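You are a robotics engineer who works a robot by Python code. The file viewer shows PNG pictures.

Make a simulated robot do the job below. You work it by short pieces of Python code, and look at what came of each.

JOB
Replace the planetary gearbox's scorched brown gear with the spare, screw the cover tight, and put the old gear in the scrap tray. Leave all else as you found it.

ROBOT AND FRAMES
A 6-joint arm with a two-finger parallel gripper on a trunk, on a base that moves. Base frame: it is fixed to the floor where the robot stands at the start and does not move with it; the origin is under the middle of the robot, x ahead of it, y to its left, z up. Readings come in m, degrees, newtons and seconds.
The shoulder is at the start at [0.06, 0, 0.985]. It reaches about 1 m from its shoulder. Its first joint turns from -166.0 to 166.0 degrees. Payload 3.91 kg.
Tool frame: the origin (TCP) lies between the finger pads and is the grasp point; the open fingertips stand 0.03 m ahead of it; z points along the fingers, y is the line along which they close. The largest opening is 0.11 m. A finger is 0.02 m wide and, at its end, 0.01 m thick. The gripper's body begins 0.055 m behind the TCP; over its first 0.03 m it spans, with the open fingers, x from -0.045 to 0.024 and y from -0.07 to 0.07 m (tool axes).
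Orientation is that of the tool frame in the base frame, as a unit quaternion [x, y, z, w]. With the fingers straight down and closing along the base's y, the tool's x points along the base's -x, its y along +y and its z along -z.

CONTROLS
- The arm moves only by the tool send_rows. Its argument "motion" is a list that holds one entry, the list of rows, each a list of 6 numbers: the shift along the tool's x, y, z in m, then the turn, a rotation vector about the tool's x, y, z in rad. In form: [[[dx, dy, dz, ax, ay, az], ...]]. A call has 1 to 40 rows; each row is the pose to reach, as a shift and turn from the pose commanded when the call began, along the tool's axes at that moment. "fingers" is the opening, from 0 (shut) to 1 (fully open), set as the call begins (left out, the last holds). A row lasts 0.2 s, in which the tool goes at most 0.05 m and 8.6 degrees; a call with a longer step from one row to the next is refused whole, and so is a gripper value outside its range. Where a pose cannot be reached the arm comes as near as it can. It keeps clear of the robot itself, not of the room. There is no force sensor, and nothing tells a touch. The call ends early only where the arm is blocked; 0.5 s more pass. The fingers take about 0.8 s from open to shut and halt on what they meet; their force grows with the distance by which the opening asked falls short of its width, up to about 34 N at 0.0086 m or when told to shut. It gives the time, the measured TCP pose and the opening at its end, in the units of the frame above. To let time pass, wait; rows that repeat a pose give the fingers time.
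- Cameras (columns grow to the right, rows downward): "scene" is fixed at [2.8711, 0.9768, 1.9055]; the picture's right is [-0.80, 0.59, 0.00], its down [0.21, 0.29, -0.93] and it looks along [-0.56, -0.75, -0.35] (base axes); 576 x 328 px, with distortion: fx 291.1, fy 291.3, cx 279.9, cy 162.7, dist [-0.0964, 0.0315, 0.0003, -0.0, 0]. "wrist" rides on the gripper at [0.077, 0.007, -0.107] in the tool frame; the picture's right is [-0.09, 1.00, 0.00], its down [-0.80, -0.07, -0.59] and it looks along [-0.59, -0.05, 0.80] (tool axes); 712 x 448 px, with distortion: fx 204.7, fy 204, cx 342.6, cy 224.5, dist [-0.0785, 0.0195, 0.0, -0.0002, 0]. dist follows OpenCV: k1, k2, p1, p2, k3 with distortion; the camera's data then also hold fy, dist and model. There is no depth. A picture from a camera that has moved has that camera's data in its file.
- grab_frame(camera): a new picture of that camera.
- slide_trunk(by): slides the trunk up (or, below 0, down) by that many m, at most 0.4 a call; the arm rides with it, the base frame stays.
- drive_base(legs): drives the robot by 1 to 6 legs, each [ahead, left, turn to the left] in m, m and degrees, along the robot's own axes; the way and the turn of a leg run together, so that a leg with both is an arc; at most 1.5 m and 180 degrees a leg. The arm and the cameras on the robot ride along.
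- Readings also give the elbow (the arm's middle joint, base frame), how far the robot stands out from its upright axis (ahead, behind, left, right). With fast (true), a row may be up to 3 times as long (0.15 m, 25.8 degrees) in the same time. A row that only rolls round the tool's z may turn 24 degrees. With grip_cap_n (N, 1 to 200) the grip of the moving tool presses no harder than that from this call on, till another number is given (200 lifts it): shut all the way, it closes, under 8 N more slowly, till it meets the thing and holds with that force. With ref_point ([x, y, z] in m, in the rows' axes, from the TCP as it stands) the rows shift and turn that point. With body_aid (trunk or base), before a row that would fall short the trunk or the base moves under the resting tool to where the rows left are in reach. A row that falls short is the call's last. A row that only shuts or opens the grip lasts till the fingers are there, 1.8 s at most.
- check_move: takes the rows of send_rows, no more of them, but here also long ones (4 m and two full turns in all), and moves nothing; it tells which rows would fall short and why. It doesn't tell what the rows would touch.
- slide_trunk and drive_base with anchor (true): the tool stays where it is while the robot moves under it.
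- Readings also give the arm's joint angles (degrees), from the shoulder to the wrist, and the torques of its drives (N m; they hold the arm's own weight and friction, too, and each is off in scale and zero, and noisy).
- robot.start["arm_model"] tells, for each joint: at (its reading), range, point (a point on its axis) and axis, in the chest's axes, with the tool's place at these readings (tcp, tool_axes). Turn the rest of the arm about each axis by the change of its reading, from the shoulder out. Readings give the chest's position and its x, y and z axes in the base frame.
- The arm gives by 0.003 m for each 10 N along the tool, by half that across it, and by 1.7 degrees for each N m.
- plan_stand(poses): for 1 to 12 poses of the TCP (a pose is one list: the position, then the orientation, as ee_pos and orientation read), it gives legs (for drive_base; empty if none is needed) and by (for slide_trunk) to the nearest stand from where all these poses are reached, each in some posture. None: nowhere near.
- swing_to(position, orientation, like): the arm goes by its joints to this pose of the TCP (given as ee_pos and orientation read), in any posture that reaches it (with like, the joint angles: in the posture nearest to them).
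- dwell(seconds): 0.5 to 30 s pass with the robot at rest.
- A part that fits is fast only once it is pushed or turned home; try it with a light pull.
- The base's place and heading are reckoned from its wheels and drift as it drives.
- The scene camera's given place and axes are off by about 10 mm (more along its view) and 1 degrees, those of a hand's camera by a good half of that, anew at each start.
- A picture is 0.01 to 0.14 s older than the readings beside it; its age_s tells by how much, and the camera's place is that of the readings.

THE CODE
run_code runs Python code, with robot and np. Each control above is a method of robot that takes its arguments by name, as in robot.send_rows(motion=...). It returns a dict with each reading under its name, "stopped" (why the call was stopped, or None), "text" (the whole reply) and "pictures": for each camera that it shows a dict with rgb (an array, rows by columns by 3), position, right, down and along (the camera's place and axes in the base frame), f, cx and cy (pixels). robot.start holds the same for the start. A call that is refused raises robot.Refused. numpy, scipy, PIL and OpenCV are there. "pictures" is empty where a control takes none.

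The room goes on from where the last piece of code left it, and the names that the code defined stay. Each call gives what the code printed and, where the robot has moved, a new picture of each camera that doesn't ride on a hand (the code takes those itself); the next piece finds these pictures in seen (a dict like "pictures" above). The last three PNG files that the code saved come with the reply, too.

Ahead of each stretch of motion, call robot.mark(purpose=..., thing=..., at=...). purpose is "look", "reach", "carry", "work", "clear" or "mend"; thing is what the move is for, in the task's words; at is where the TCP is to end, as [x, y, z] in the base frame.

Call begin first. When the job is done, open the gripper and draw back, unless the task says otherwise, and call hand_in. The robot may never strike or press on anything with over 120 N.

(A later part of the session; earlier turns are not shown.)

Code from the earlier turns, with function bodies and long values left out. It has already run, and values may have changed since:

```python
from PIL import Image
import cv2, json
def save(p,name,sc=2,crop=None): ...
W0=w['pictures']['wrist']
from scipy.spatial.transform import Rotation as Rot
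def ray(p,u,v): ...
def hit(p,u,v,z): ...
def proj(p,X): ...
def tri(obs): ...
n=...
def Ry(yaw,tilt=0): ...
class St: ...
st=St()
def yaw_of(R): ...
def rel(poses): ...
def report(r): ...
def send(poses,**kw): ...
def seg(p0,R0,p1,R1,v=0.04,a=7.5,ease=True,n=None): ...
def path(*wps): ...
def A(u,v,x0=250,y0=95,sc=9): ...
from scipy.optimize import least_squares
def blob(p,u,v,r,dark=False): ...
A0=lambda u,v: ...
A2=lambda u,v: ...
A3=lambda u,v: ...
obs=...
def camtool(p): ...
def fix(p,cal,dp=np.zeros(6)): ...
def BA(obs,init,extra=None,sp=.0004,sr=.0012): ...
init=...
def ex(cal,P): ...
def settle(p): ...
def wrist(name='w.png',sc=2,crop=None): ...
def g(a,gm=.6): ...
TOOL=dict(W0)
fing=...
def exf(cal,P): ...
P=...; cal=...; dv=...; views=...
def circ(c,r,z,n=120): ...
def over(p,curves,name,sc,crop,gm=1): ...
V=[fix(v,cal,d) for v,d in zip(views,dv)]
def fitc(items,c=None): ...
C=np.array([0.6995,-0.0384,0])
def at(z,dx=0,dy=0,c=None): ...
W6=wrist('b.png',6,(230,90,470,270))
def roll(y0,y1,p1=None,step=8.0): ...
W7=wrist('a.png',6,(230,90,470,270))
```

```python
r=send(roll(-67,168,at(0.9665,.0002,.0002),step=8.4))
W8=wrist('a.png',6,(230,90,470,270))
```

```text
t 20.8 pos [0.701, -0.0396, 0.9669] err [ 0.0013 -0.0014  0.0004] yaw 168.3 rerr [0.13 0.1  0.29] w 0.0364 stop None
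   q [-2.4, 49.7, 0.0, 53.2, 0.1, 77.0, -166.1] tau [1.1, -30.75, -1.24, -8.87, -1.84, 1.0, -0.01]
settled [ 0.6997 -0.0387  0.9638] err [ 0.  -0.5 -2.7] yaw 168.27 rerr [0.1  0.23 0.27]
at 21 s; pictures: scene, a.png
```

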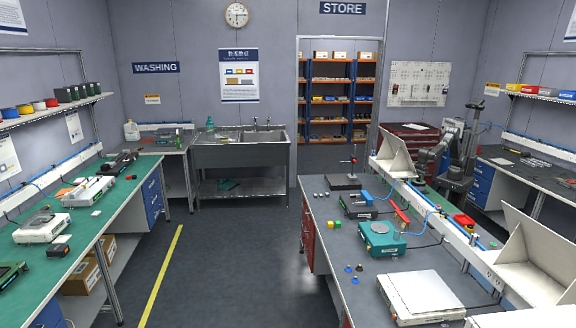

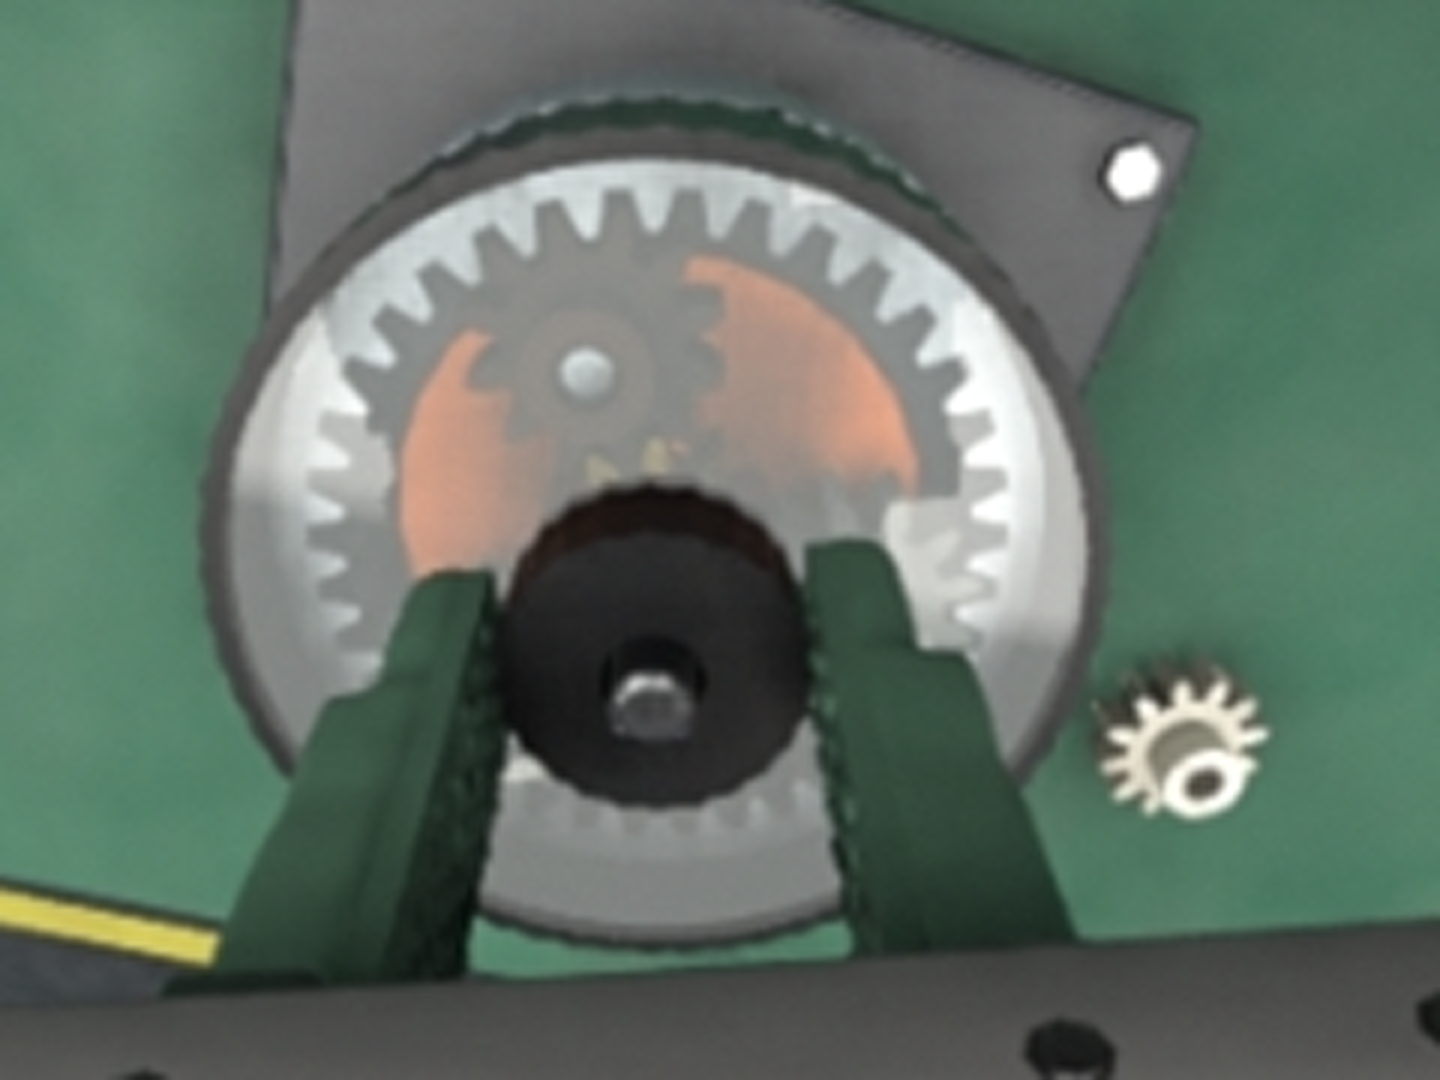

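```python
r=send([(at(0.9645,.0002,.0002),st.R)],fingers=0.5)
r=send(roll(168,-163,step=20))
Wt=wrist(None)
r=send([(at(0.9640,.0002,.0002),st.R)],fingers=0.0)
Wt=wrist('b.png',6,(230,90,470,270))
r=send(roll(-163,-67,at(0.9665,.0002,.0002)))
W9=wrist('a.png',6,(230,90,470,270))
```

```text
t 21.6 pos [0.7006, -0.0406, 0.9648] err [ 0.0009 -0.0024  0.0003] yaw 168.1 rerr [0.01 0.11 0.07] w 0.0553 stop None
   q [-2.2, 49.9, 0.0, 53.0, 0.0, 77.2, -165.8] tau [-1.53, -26.03, -1.14, -7.94, -0.94, 0.12, 0.1]
t 25.5 pos [0.6991, -0.0395, 0.9655] err [-0.0006 -0.0013  0.001 ] yaw -163.4 rerr [ 0.19  0.26 -0.45] w 0.0553 stop None
   q [-2.2, 49.8, 0.0, 53.0, 0.2, 77.3, 165.6] tau [-0.86, -26.29, -1.68, -8.31, -1.07, 0.16, 0.08]
settled [ 0.6994 -0.0392  0.9654] err [-0.3 -1.   0.9] yaw -163.48 rerr [ 0.17  0.3  -0.48]
t 26.7 pos [0.6994, -0.0389, 0.9652] err [-0.0003 -0.0007  0.0012] yaw -163.0 rerr [0.21 0.15 0.02] w 0.0371 stop None
   q [-2.3, 49.9, 0.0, 52.9, 0.2, 77.3, 165.3] tau [0.63, -25.71, -1.67, -7.51, -1.33, -0.35, 0.0]
settled [ 0.6995 -0.0376  0.9633] err [-0.2  0.6 -0.7] yaw -163.10 rerr [ 0.18  0.31 -0.1 ]
t 29.5 pos [0.7001, -0.0378, 0.9652] err [ 0.0004  0.0004 -0.0013] yaw -67.3 rerr [-0.03  0.16 -0.25] w 0.0371 stop None
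   q [-2.4, 49.8, 0.0, 53.0, -0.1, 77.2, 69.5] tau [-0.76, -28.8, -1.84, -7.71, -0.98, 1.42, -0.07]
settled [ 0.6991 -0.0388  0.9644] err [-0.6 -0.6 -2.1] yaw -67.17 rerr [-0.16  0.14 -0.17]
at 29 s; pictures: scene, b.png, a.png
```

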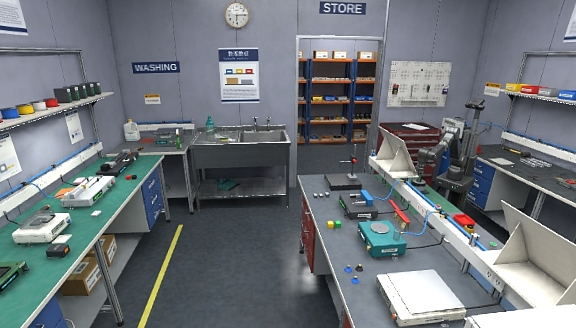

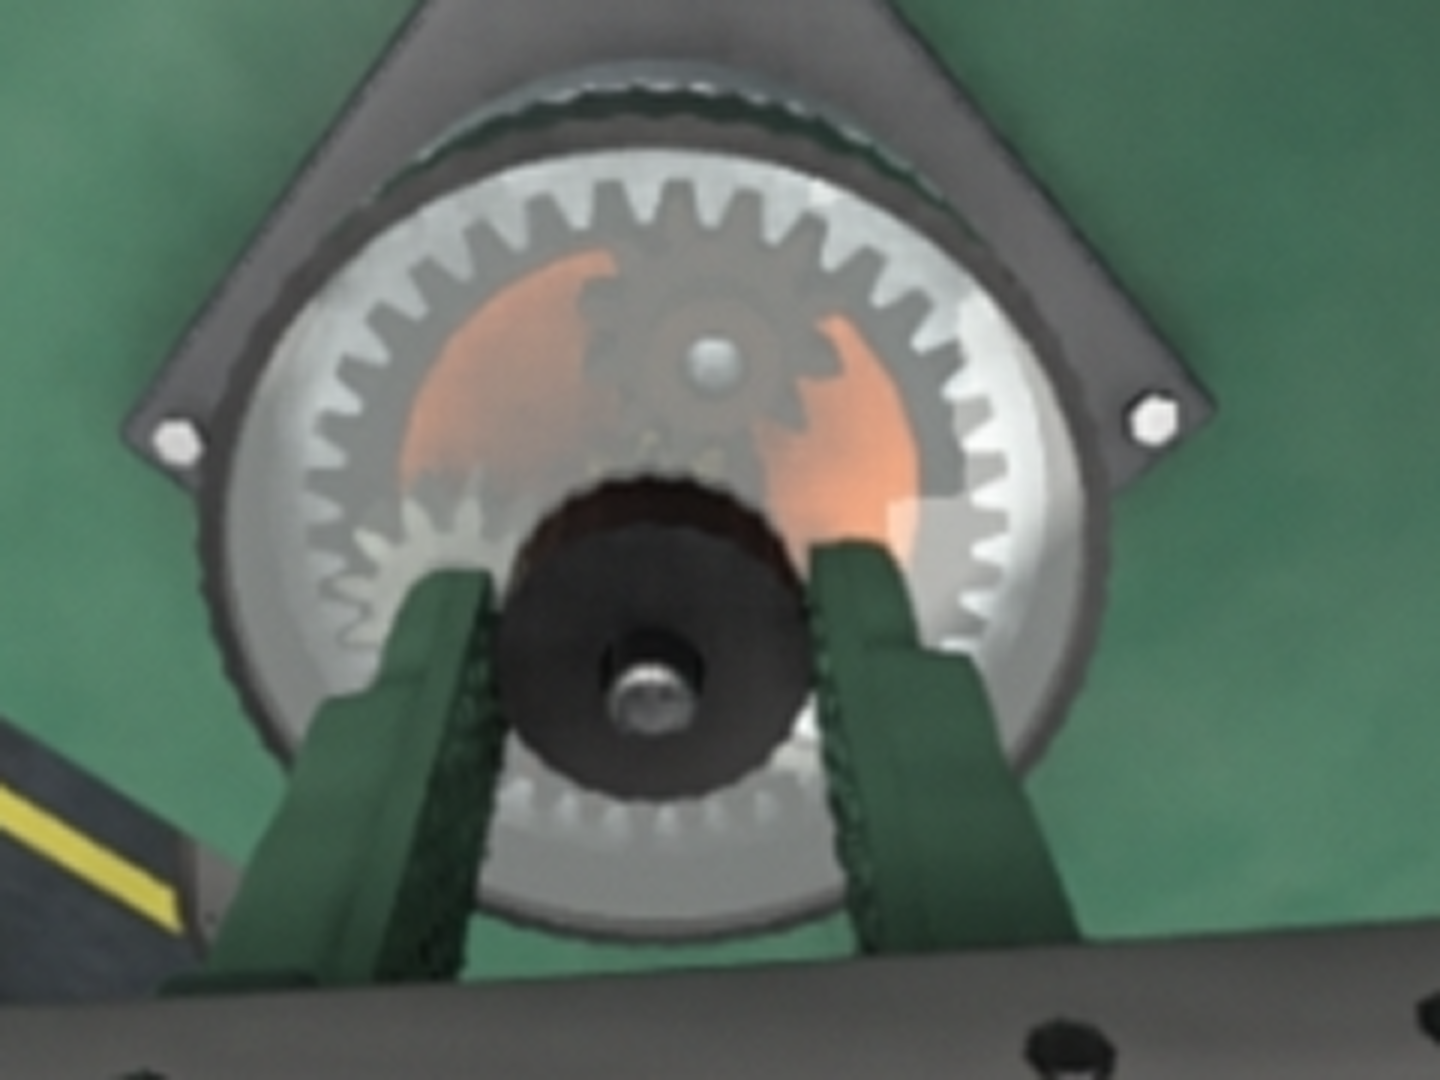

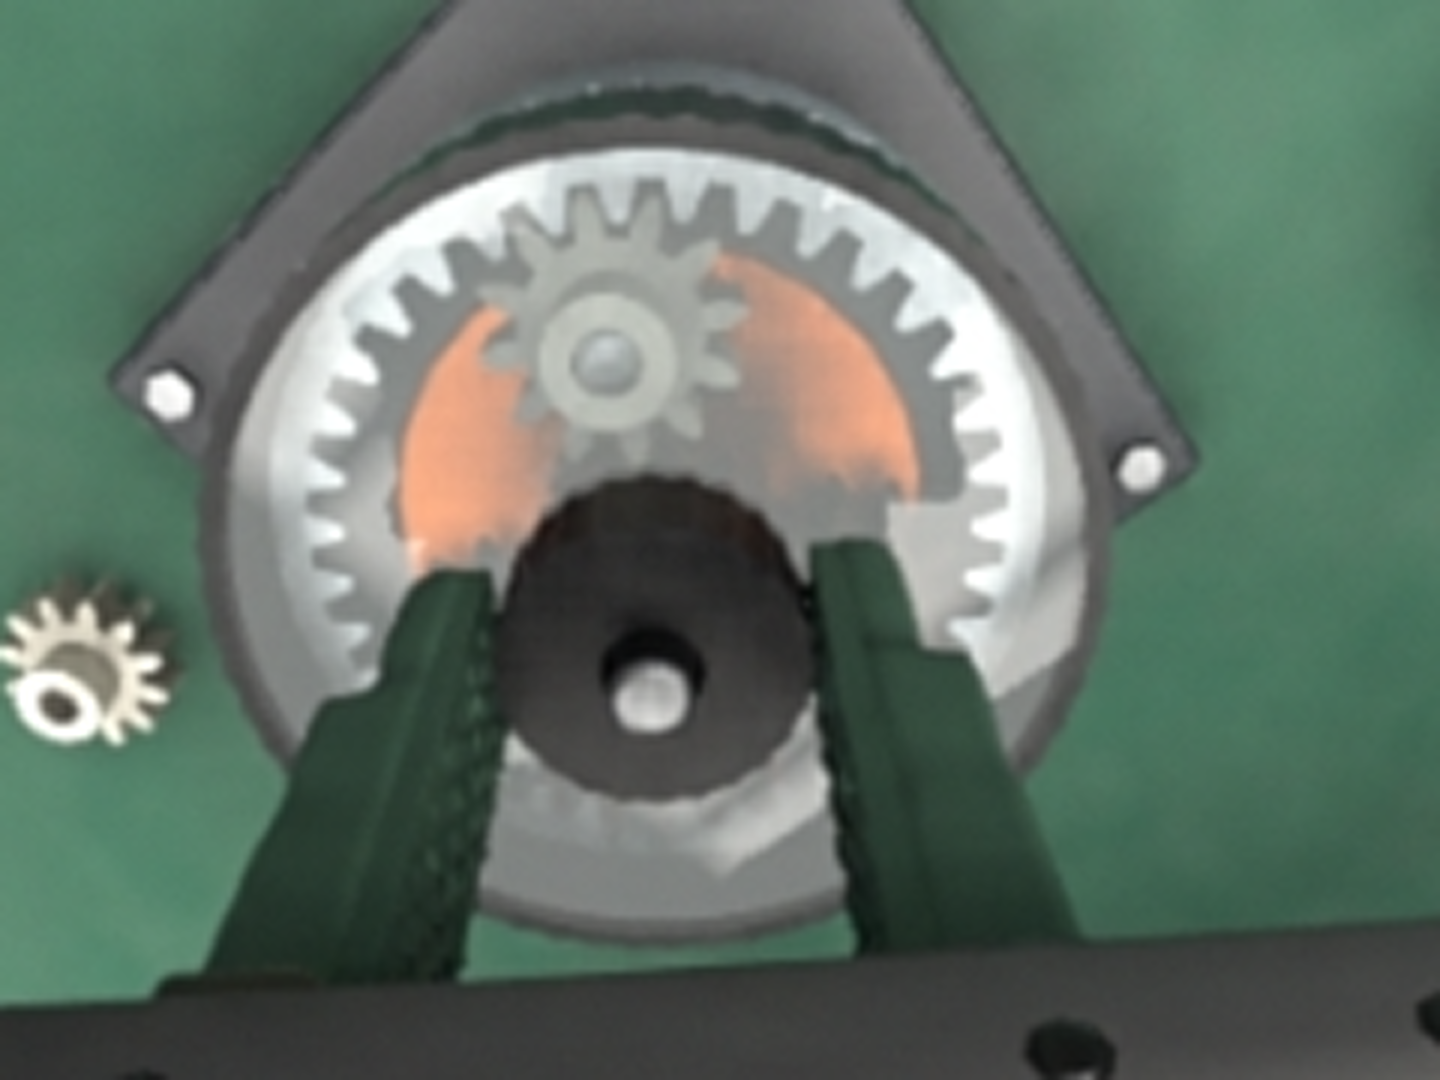

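```python
r=send(roll(-67,23,at(0.9685,.0002,.0002)))
W10=wrist('a.png',6,(230,90,470,270))
```

```text
t 32.2 pos [0.7024, -0.0375, 0.9645] err [ 0.0027  0.0007 -0.004 ] yaw 23.3 rerr [-0.14  0.09  0.32] w 0.0371 stop None
   q [-2.5, 49.7, 0.0, 53.1, -0.1, 77.1, -20.8] tau [0.75, -31.32, -1.27, -8.96, -1.82, 1.23, 0.01]
settled [ 0.7015 -0.0377  0.9642] err [ 1.8  0.5 -4.3] yaw 23.13 rerr [-0.18 -0.07  0.13]
at 32 s; pictures: scene, a.png
```

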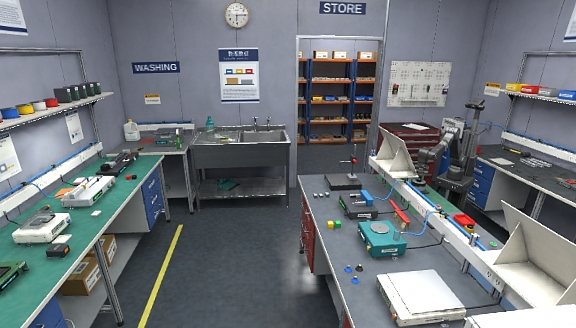

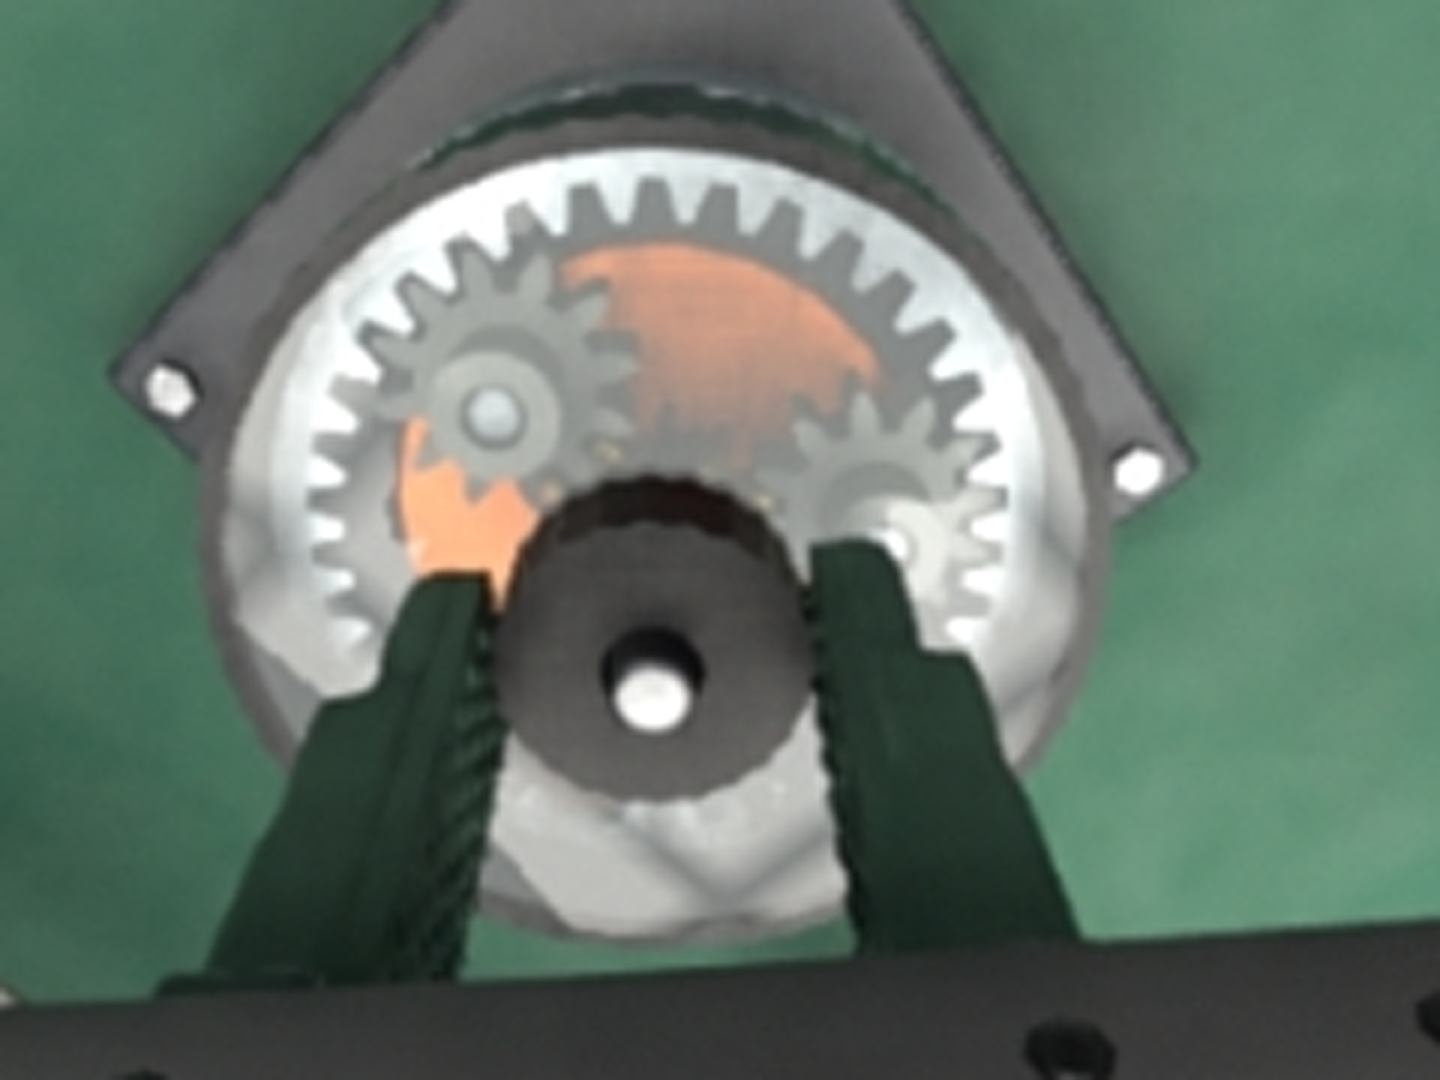

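```python
from scipy.ndimage import map_coordinates, gaussian_filter
A6=lambda u,v:A(u,v,230,90,6)
def prof(p,u0,u1,v0,v1):
    gq=p['rgb'].astype(float).mean(2); vs=np.arange(v0,v1,.1)
    return vs,np.mean([map_coordinates(gq,[vs,np.full_like(vs,u)],order=3) for u in np.linspace(u0,u1,7)],0)
def edge(p,u0,u1,v0,v1,s):
    vs,f=prof(p,u0,u1,v0,v1); d=np.clip(s*np.gradient(f),0,None); d=np.clip(d-.5*d.max(),0,None); return (vs*d).sum()/d.sum()
for nm,p in (('0',W6),('96',W7),('331',W8),('331b',Wt),('427',W9),('517',W10)):
    print(nm,'shaft low edge %.2f'%edge(p,337,339,209,218,-1),'shaft up edge %.2f'%edge(p,337,339,197,205,1),'boss low %.2f'%edge(p,334,342,219,228,1),'ring outer %.2f'%edge(p,330,342,112,119,1),'cover low %.2f'%edge(p,332,345,240,246,-1))
```

```text
0 shaft low edge 214.43 shaft up edge 203.26 boss low 224.29 ring outer 116.33 cover low 244.00
96 shaft low edge 214.05 shaft up edge 203.13 boss low 224.25 ring outer 116.37 cover low 243.57
331 shaft low edge 212.62 shaft up edge 202.09 boss low 224.23 ring outer 116.36 cover low 244.31
331b shaft low edge 211.64 shaft up edge 200.65 boss low 223.22 ring outer 114.55 cover low 243.39
427 shaft low edge 211.30 shaft up edge 200.13 boss low 223.17 ring outer 114.43 cover low 242.88
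517 shaft low edge 210.99 shaft up edge 200.80 boss low 223.23 ring outer 114.46 cover low 244.53
at 32 s; pictures: none, as the robot has not moved
```

```python
def meas(p): print('shaft low edge %.2f'%edge(p,337,339,205,218,-1),'boss low %.2f'%edge(p,334,342,219,228,1),'ring outer %.2f'%edge(p,330,342,112,119,1))
r=send(roll(23,95,at(0.968,.0002,.0002)))
W11=wrist(None); meas(W11)
if W11['ee'][2]<0.9665:
    r=send(roll(95,168,at(0.9685,.0002,.0002)))
    W11=wrist(None); meas(W11)
save(W11,'a.png',6,(230,90,470,270))
```

```text
t 34.3 pos [0.7002, -0.0365, 0.9668] err [ 0.0005  0.0017 -0.0012] yaw 95.1 rerr [-0.07 -0.25  0.11] w 0.0371 stop None
   q [-2.5, 49.6, 0.0, 53.3, 0.0, 76.9, -92.6] tau [2.11, -28.08, -1.06, -8.52, -1.99, 0.58, -0.01]
settled [ 0.6996 -0.0378  0.9647] err [-0.1  0.4 -3.3] yaw 94.88 rerr [ 0.06 -0.16 -0.12]
shaft low edge 210.57 boss low 223.27 ring outer 114.47
t 36.7 pos [0.7002, -0.0381, 0.9673] err [ 0.0005  0.0001 -0.0012] yaw 168.1 rerr [ 0.11 -0.01  0.07] w 0.0371 stop None
   q [-2.4, 49.5, 0.0, 53.3, 0.2, 77.0, -165.7] tau [0.52, -30.07, -0.67, -10.68, -1.83, 0.08, 0.05]
settled [ 0.7004 -0.0377  0.9668] err [ 0.7  0.5 -1.7] yaw 167.91 rerr [ 0.18 -0.04 -0.09]
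shaft low edge 210.41 boss low 223.16 ring outer 114.56
at 37 s; pictures: scene, a.png
```

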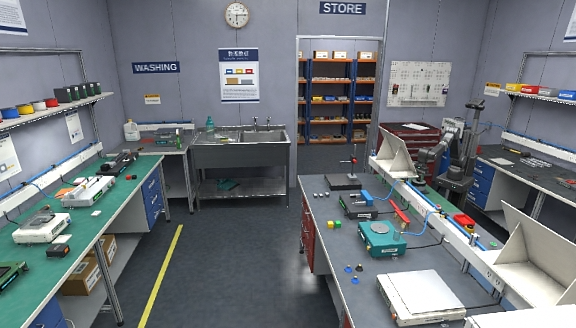

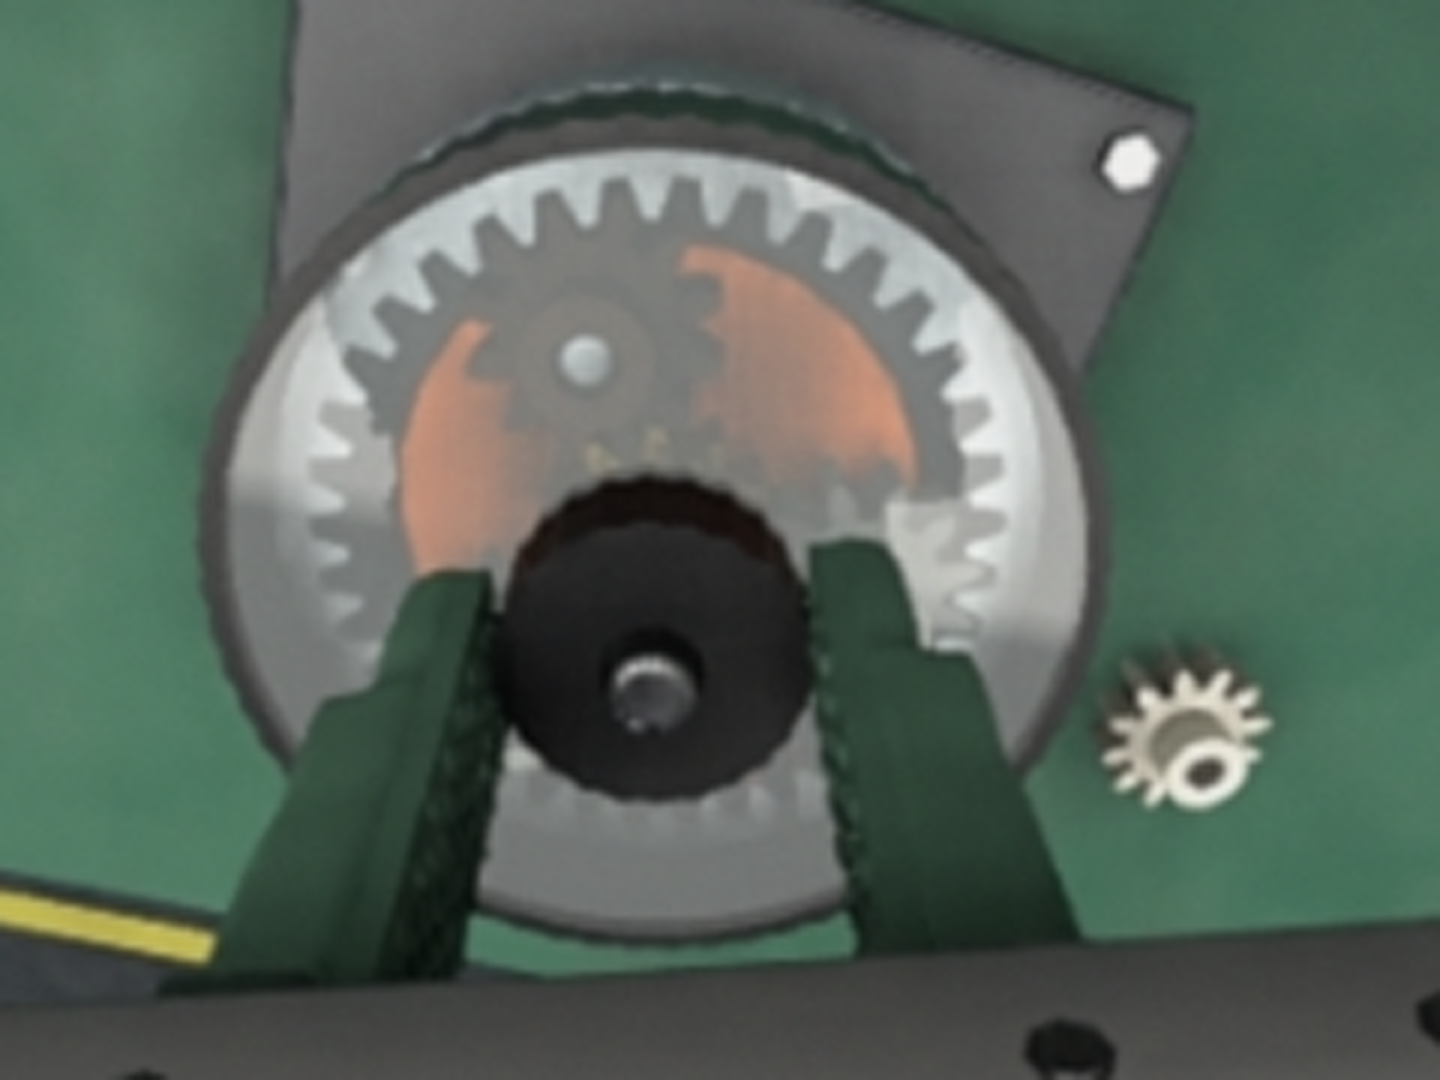

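```python
r=send([(at(0.9657,.0002,.0002),st.R)],fingers=0.5)
r=send(roll(168,-163,step=21))
r=send([(st.p,st.R)],fingers=0.0)
Wt=wrist(None); meas(Wt)
r=send(roll(-163,-83,at(0.9695,.0002,.0002)))
W9=wrist('a.png',6,(230,90,470,270)); meas(W9)
```

```text
t 37.3 pos [0.6994, -0.0399, 0.9662] err [-0.0003 -0.0017  0.0005] yaw 168.1 rerr [-0.   -0.    0.07] w 0.0548 stop None
   q [-2.2, 49.6, 0.0, 53.2, 0.1, 77.0, -165.9] tau [-0.45, -25.16, -1.03, -7.85, -1.12, 0.31, 0.08]
t 41.1 pos [0.6994, -0.0395, 0.9661] err [-0.0003 -0.0013  0.0004] yaw -163.0 rerr [-0.02  0.11  0.02] w 0.0549 stop None
   q [-2.3, 49.7, 0.0, 53.0, 0.0, 77.4, 165.3] tau [-1.1, -26.19, -1.15, -8.75, -1.07, 0.27, -0.07]
t 42.1 pos [0.6999, -0.0385, 0.9663] err [ 0.0002 -0.0003  0.0006] yaw -163.0 rerr [0.1  0.13 0.02] w 0.037 stop None
   q [-2.3, 49.7, 0.0, 53.0, 0.2, 77.3, 165.2] tau [-0.09, -26.17, -1.27, -8.98, -1.39, -0.07, 0.13]
settled [ 0.6989 -0.038   0.9661] err [-0.8  0.2  0.4] yaw -163.03 rerr [ 0.3   0.26 -0.03]
shaft low edge 210.00 boss low 222.86 ring outer 114.47
t 44.5 pos [0.6999, -0.0392, 0.9665] err [ 0.0002 -0.001  -0.003 ] yaw -83.1 rerr [ 0.24  0.1  -0.11] w 0.037 stop None
   q [-2.3, 49.6, 0.0, 52.9, 0.2, 77.4, 85.3] tau [0.01, -31.79, -1.17, -10.73, -1.55, 0.77, -0.03]
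settled [ 0.6999 -0.0387  0.9664] err [ 0.2 -0.5 -3.1] yaw -83.26 rerr [ 0.12  0.23 -0.26]
shaft low edge 210.17 boss low 222.97 ring outer 114.42
at 44 s; pictures: scene, a.png
```

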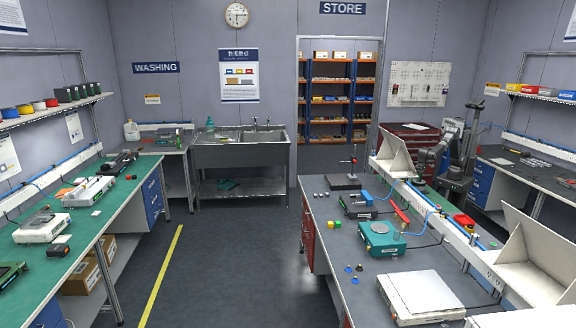

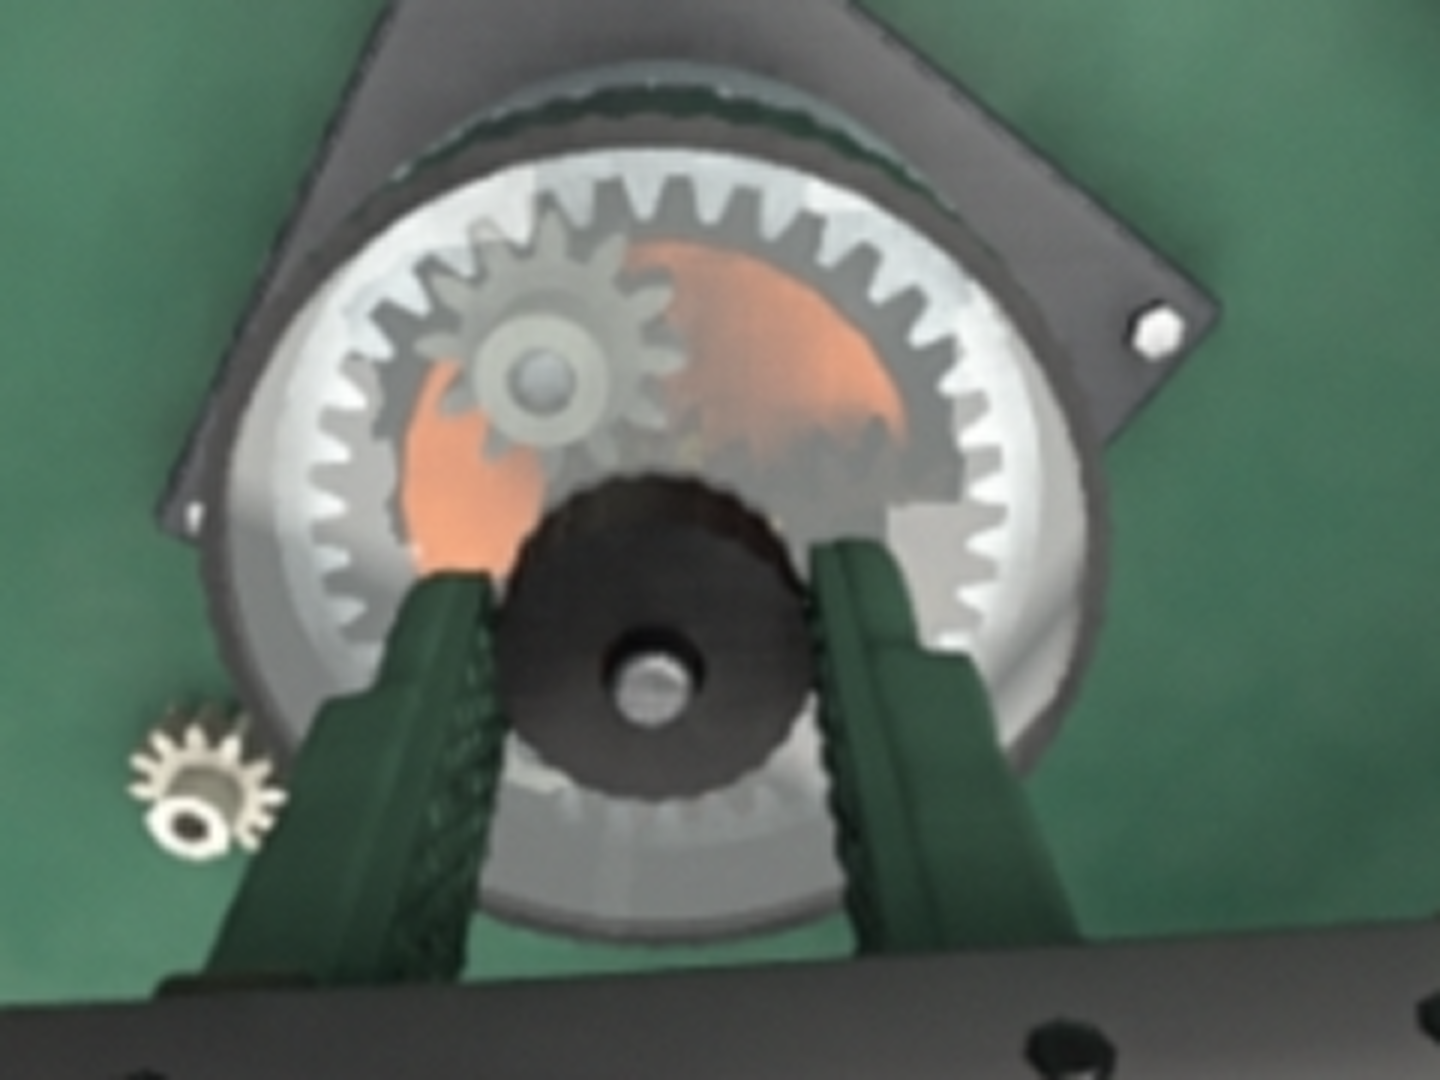

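```python
y=-83; z=0.9695
while y<168:
    y1=min(y+84,168); z+=0.0004
    r=send(roll(y,y1,at(z,.0002,.0002),step=8.4)); y=y1
    Wq=wrist(None); meas(Wq)
    e=edge(Wq,337,339,203,218,-1)
    if e<208.2 or (Wq['ee'][2]+r['ee_pos'][2])/2>z-0.0008: print('free?'); break
save(Wq,'a.png',6,(230,90,470,270))
```

```text
t 46.8 pos [0.6998, -0.0396, 0.9703] err [ 0.0001 -0.0014  0.0004] yaw 0.9 rerr [ 0.23 -0.11 -0.08] w 0.037 stop None
   q [-2.2, 49.5, 0.0, 52.7, 0.3, 77.5, 1.3] tau [-0.52, -27.3, -1.35, -7.35, -1.1, 0.27, 0.04]
settled [ 0.6997 -0.0406  0.9699] err [ 0.  -2.4 -0. ] yaw 0.80 rerr [ 0.27 -0.24 -0.2 ]
shaft low edge 208.32 boss low 222.89 ring outer 114.40
free?
at 47 s; pictures: scene, a.png
```

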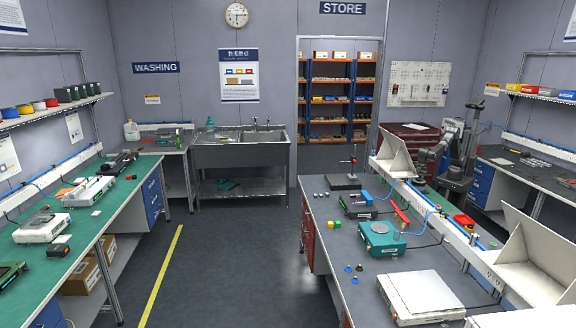

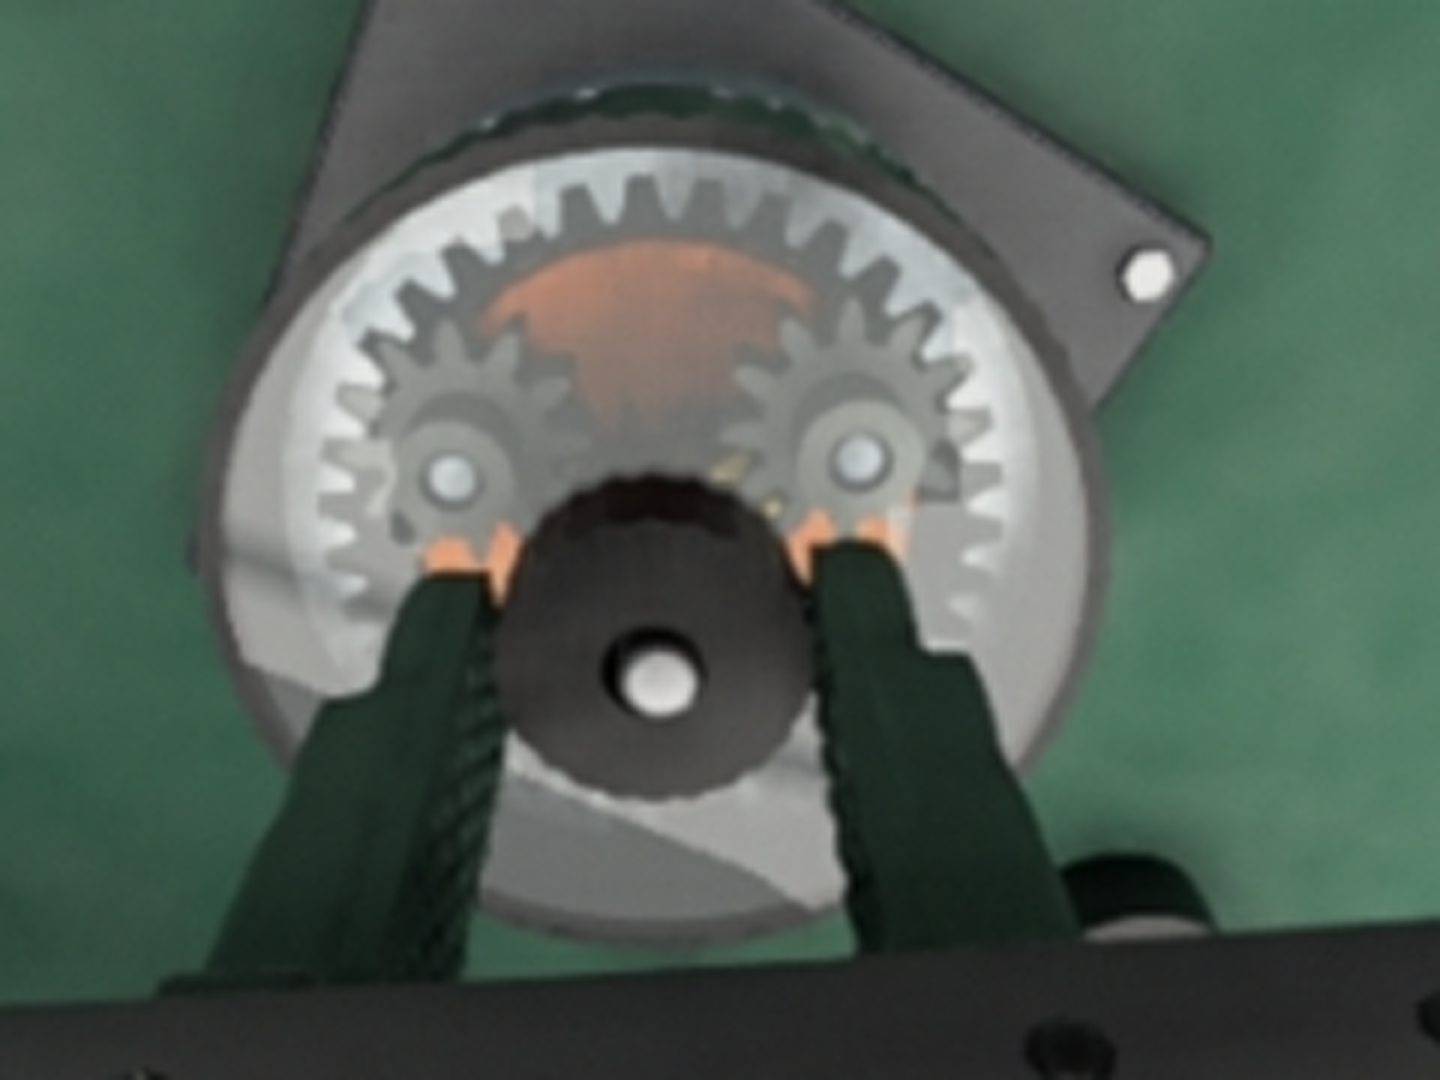

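```python
a=over(V[0],[circ(C,.0555,.930,200),circ(C,.0555,.912,200),circ(C,.053,.858,200)],None,10,(150,210,230,290),.7)
b=over(V[1],[circ(C,.0555,.930,200),circ(C,.0555,.912,200),circ(C,.053,.858,200)],None,10,(310,110,390,190),.7)
Image.fromarray(np.hstack([a,b])).save('a.png')
print('plate corner',tri([(V[0],*A0(864,597)),(V[1],*A(493,187))]), tri([(V[1],*A(1293,122)),(V[2],315,57.8),(V[3],*A3(168,600))]))
# bench edge: height at which views agree
for z in (.84,.845,.85,.855,.86):
    print(z,[round(hit(p,*uv,z)@n,4) for p,uv in ((V[0],A0(700,365)),(V[0],A0(1450,645)),(V[1],(480,0+20+90/5)),(V[2],(240,75)),(V[3],(0,40.5)))],[round(hit(p,*uv,z)@n,4) for p,uv in ((V[0],A0(500,866)),(V[2],(550,108.5)),(V[3],(586,100)))])
```

```text
plate corner (array([ 0.60498341, -0.06054316,  0.85337717]), [np.float64(0.00012135876139574337), np.float64(0.00012135876139580777)]) (array([0.67691398, 0.0565393 , 0.8552104 ]), [np.float64(0.0007074117770357323), np.float64(0.0010325732214704157), np.float64(0.0007237113221647357)])
0.84 [np.float64(0.4714), np.float64(0.4694), np.float64(0.466), np.float64(0.465), np.float64(0.4598)] [np.float64(0.8718), np.float64(0.8537), np.float64(0.8507)]
0.845 [np.float64(0.4672), np.float64(0.4652), np.float64(0.4666), np.float64(0.4671), np.float64(0.4638)] [np.float64(0.8619), np.float64(0.8492), np.float64(0.8472)]
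0.85 [np.float64(0.4629), np.float64(0.461), np.float64(0.4671), np.float64(0.4691), np.float64(0.4677)] [np.float64(0.852), np.float64(0.8447), np.float64(0.8436)]
0.855 [np.float64(0.4587), np.float64(0.4568), np.float64(0.4677), np.float64(0.4711), np.float64(0.4717)] [np.float64(0.842), np.float64(0.8403), np.float64(0.8401)]
0.86 [np.float64(0.4545), np.float64(0.4526), np.float64(0.4683), np.float64(0.4731), np.float64(0.4757)] [np.float64(0.8321), np.float64(0.8358), np.float64(0.8366)]
at 47 s; pictures: a.png
```

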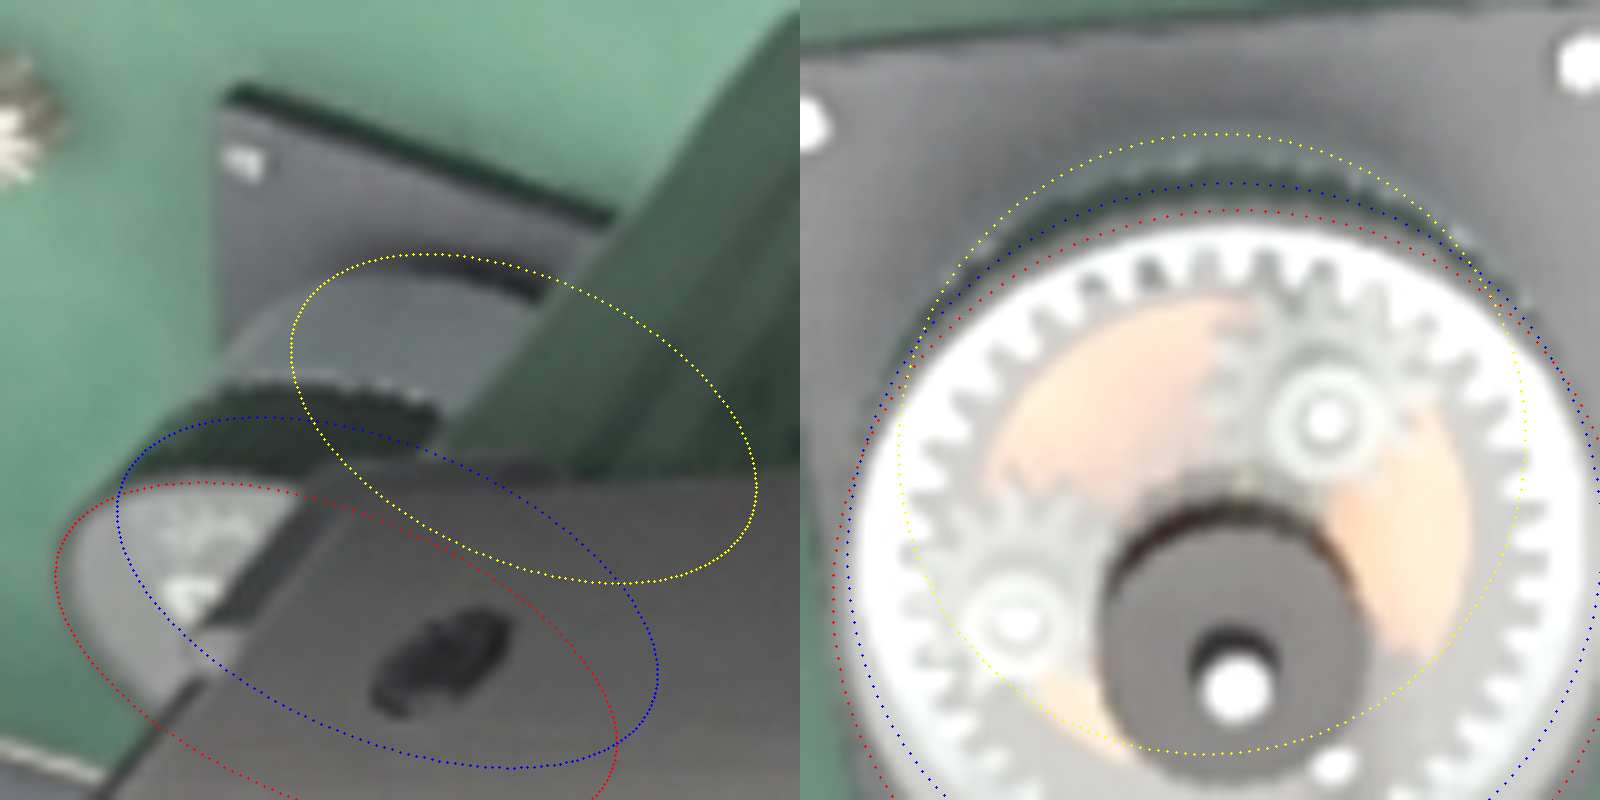

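```python
def smooth(wps,v=0.04,a=7.5,rad=0.03,vend=0.3):
    # polyline with rounded corners; wps: list of (p,yaw[,tilt]); starts from the commanded pose
    pts=[np.r_[st.p,st.yaw,getattr(st,'tilt',0.)]]+[np.r_[w[0],w[1],w[2] if len(w)>2 else 0.] for w in wps]
    sc=np.array([1,1,1,v/a,v/a]); Q=[p*sc for p in pts]; dense=[Q[0]]
    for i in range(1,len(Q)-1):
        l0=np.linalg.norm(Q[i]-Q[i-1]);l1=np.linalg.norm(Q[i+1]-Q[i]); rr=rad[i-1] if np.ndim(rad) else rad
        p0=Q[i]+(Q[i-1]-Q[i])*min(rr/l0,.5);p1=Q[i]+(Q[i+1]-Q[i])*min(rr/l1,.5)
        dense+=[(1-t)**2*p0+2*t*(1-t)*Q[i]+t*t*p1 for t in np.linspace(0,1,12)]
    dense=np.array(dense+[Q[-1]]); dd=np.diff(dense,axis=0)
    s=np.r_[0,np.cumsum(np.maximum(np.linalg.norm(dd[:,:3],axis=1),np.linalg.norm(dd[:,3:],axis=1))+1e-9)]
    L=s[-1]; ss=[0]
    while ss[-1]<L: ss.append(ss[-1]+min(v,v*vend+.7*ss[-1],v*vend+.45*(L-ss[-1])))
    ss=np.array(ss[1:])*L/ss[-1]
    X=np.stack([np.interp(ss,s,dense[:,k]) for k in range(5)],1)/sc
    st.nyaw,st.ntilt=pts[-1][3],pts[-1][4]
    return [(x[:3],Ry(x[3],x[4])) for x in X]
def go(wps,v=0.04,a=7.5,rad=0.03,vend=0.3,**kw):
    ps=smooth(wps,v,a,rad,vend); print(len(ps),'rows'); r=send(ps,**kw); st.yaw,st.tilt=st.nyaw,st.ntilt; return r
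st.yaw=1.0
K=np.array([0.732,0.142,0])
robot.mark(purpose='carry',thing='gearbox cover',at=[0.732,0.142,0.908])
r=go([(at(1.04,.0002,.0009),1),(at(1.04,c=K),1),(at(0.922,c=K),1)],v=0.03,rad=[0.018,0.05])
W12=wrist()
```

```text
14 rows
t 50.3 pos [0.734, 0.1401, 0.9241] err [ 0.002  -0.0019  0.0021] yaw 1.0 rerr [0.11 0.   0.03] w 0.037 stop None
   q [-17.2, 58.4, 0.0, 43.5, 0.1, 78.0, 16.2] tau [-0.53, -29.73, -1.49, -8.58, -0.96, 0.29, 0.01]
settled [0.7332 0.1407 0.9232] err [ 1.2 -1.3  1.2] yaw 0.82 rerr [ 0.06 -0.13 -0.18]
at 50 s; pictures: scene, w.png
```

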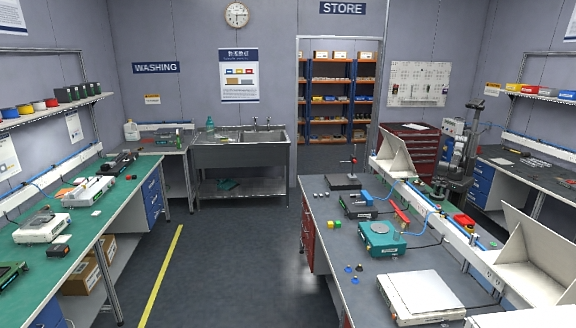

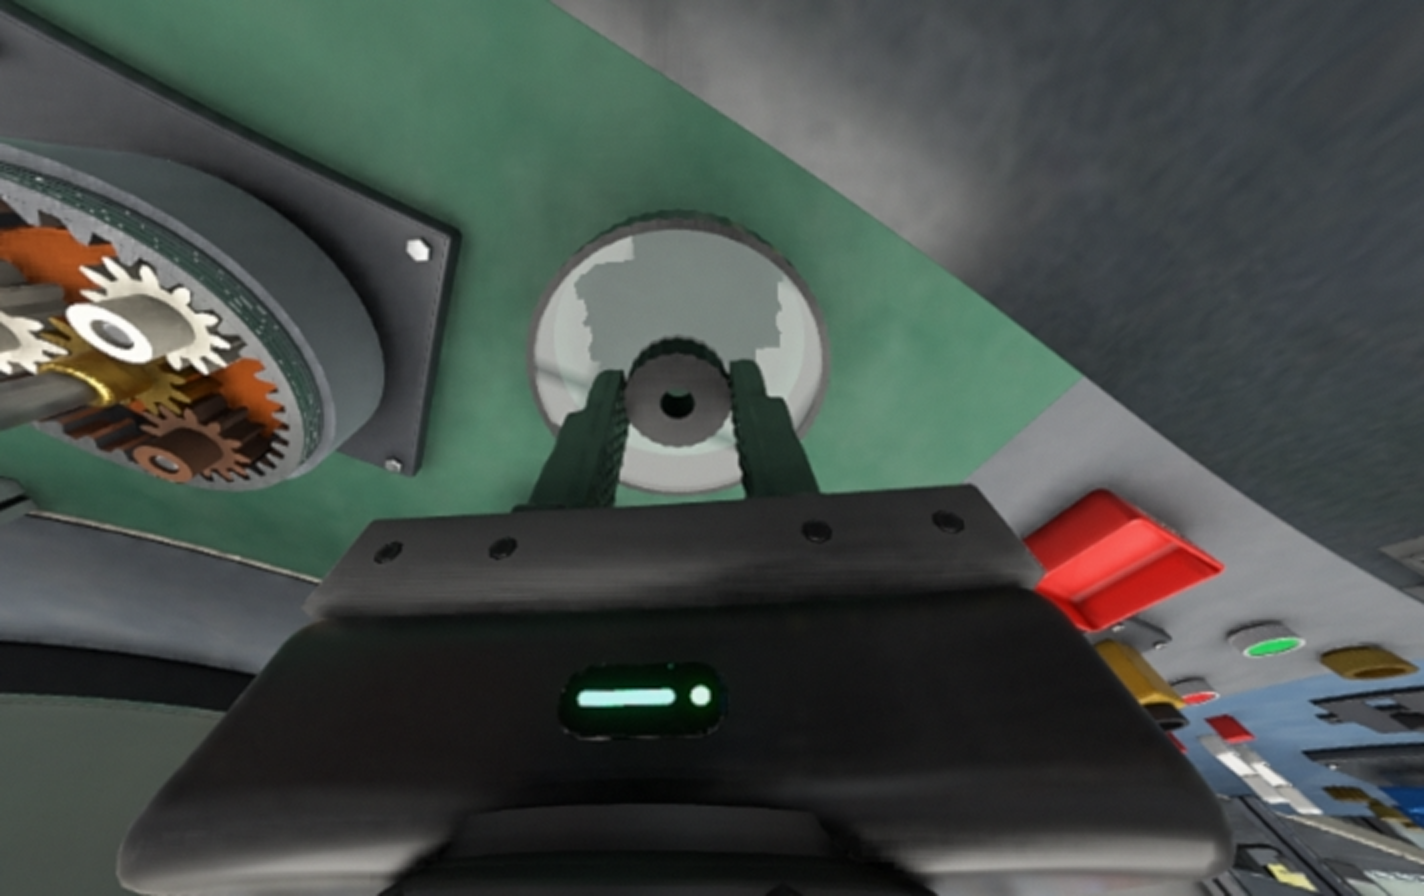

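```python
save(g(W12['rgb'],.7),'b.png',7,(0,70,230,260))
r=send(path((at(0.9075,c=K),None,dict(n=3))))
W13=wrist('a.png',6,(230,90,470,270))
```

```text
t 51.2 pos [0.7311, 0.1403, 0.9079] err [-0.0009 -0.0017  0.0004] yaw 1.0 rerr [0.11 0.12 0.03] w 0.037 stop None
   q [-17.2, 59.2, 0.0, 44.4, 0.1, 76.3, 16.2] tau [-1.28, -30.64, -1.03, -8.36, -1.08, 0.13, -0.02]
settled [0.7327 0.14   0.9067] err [ 0.7 -2.  -0.8] yaw 0.87 rerr [ 0.07  0.08 -0.13]
at 51 s; pictures: scene, b.png, a.png
```

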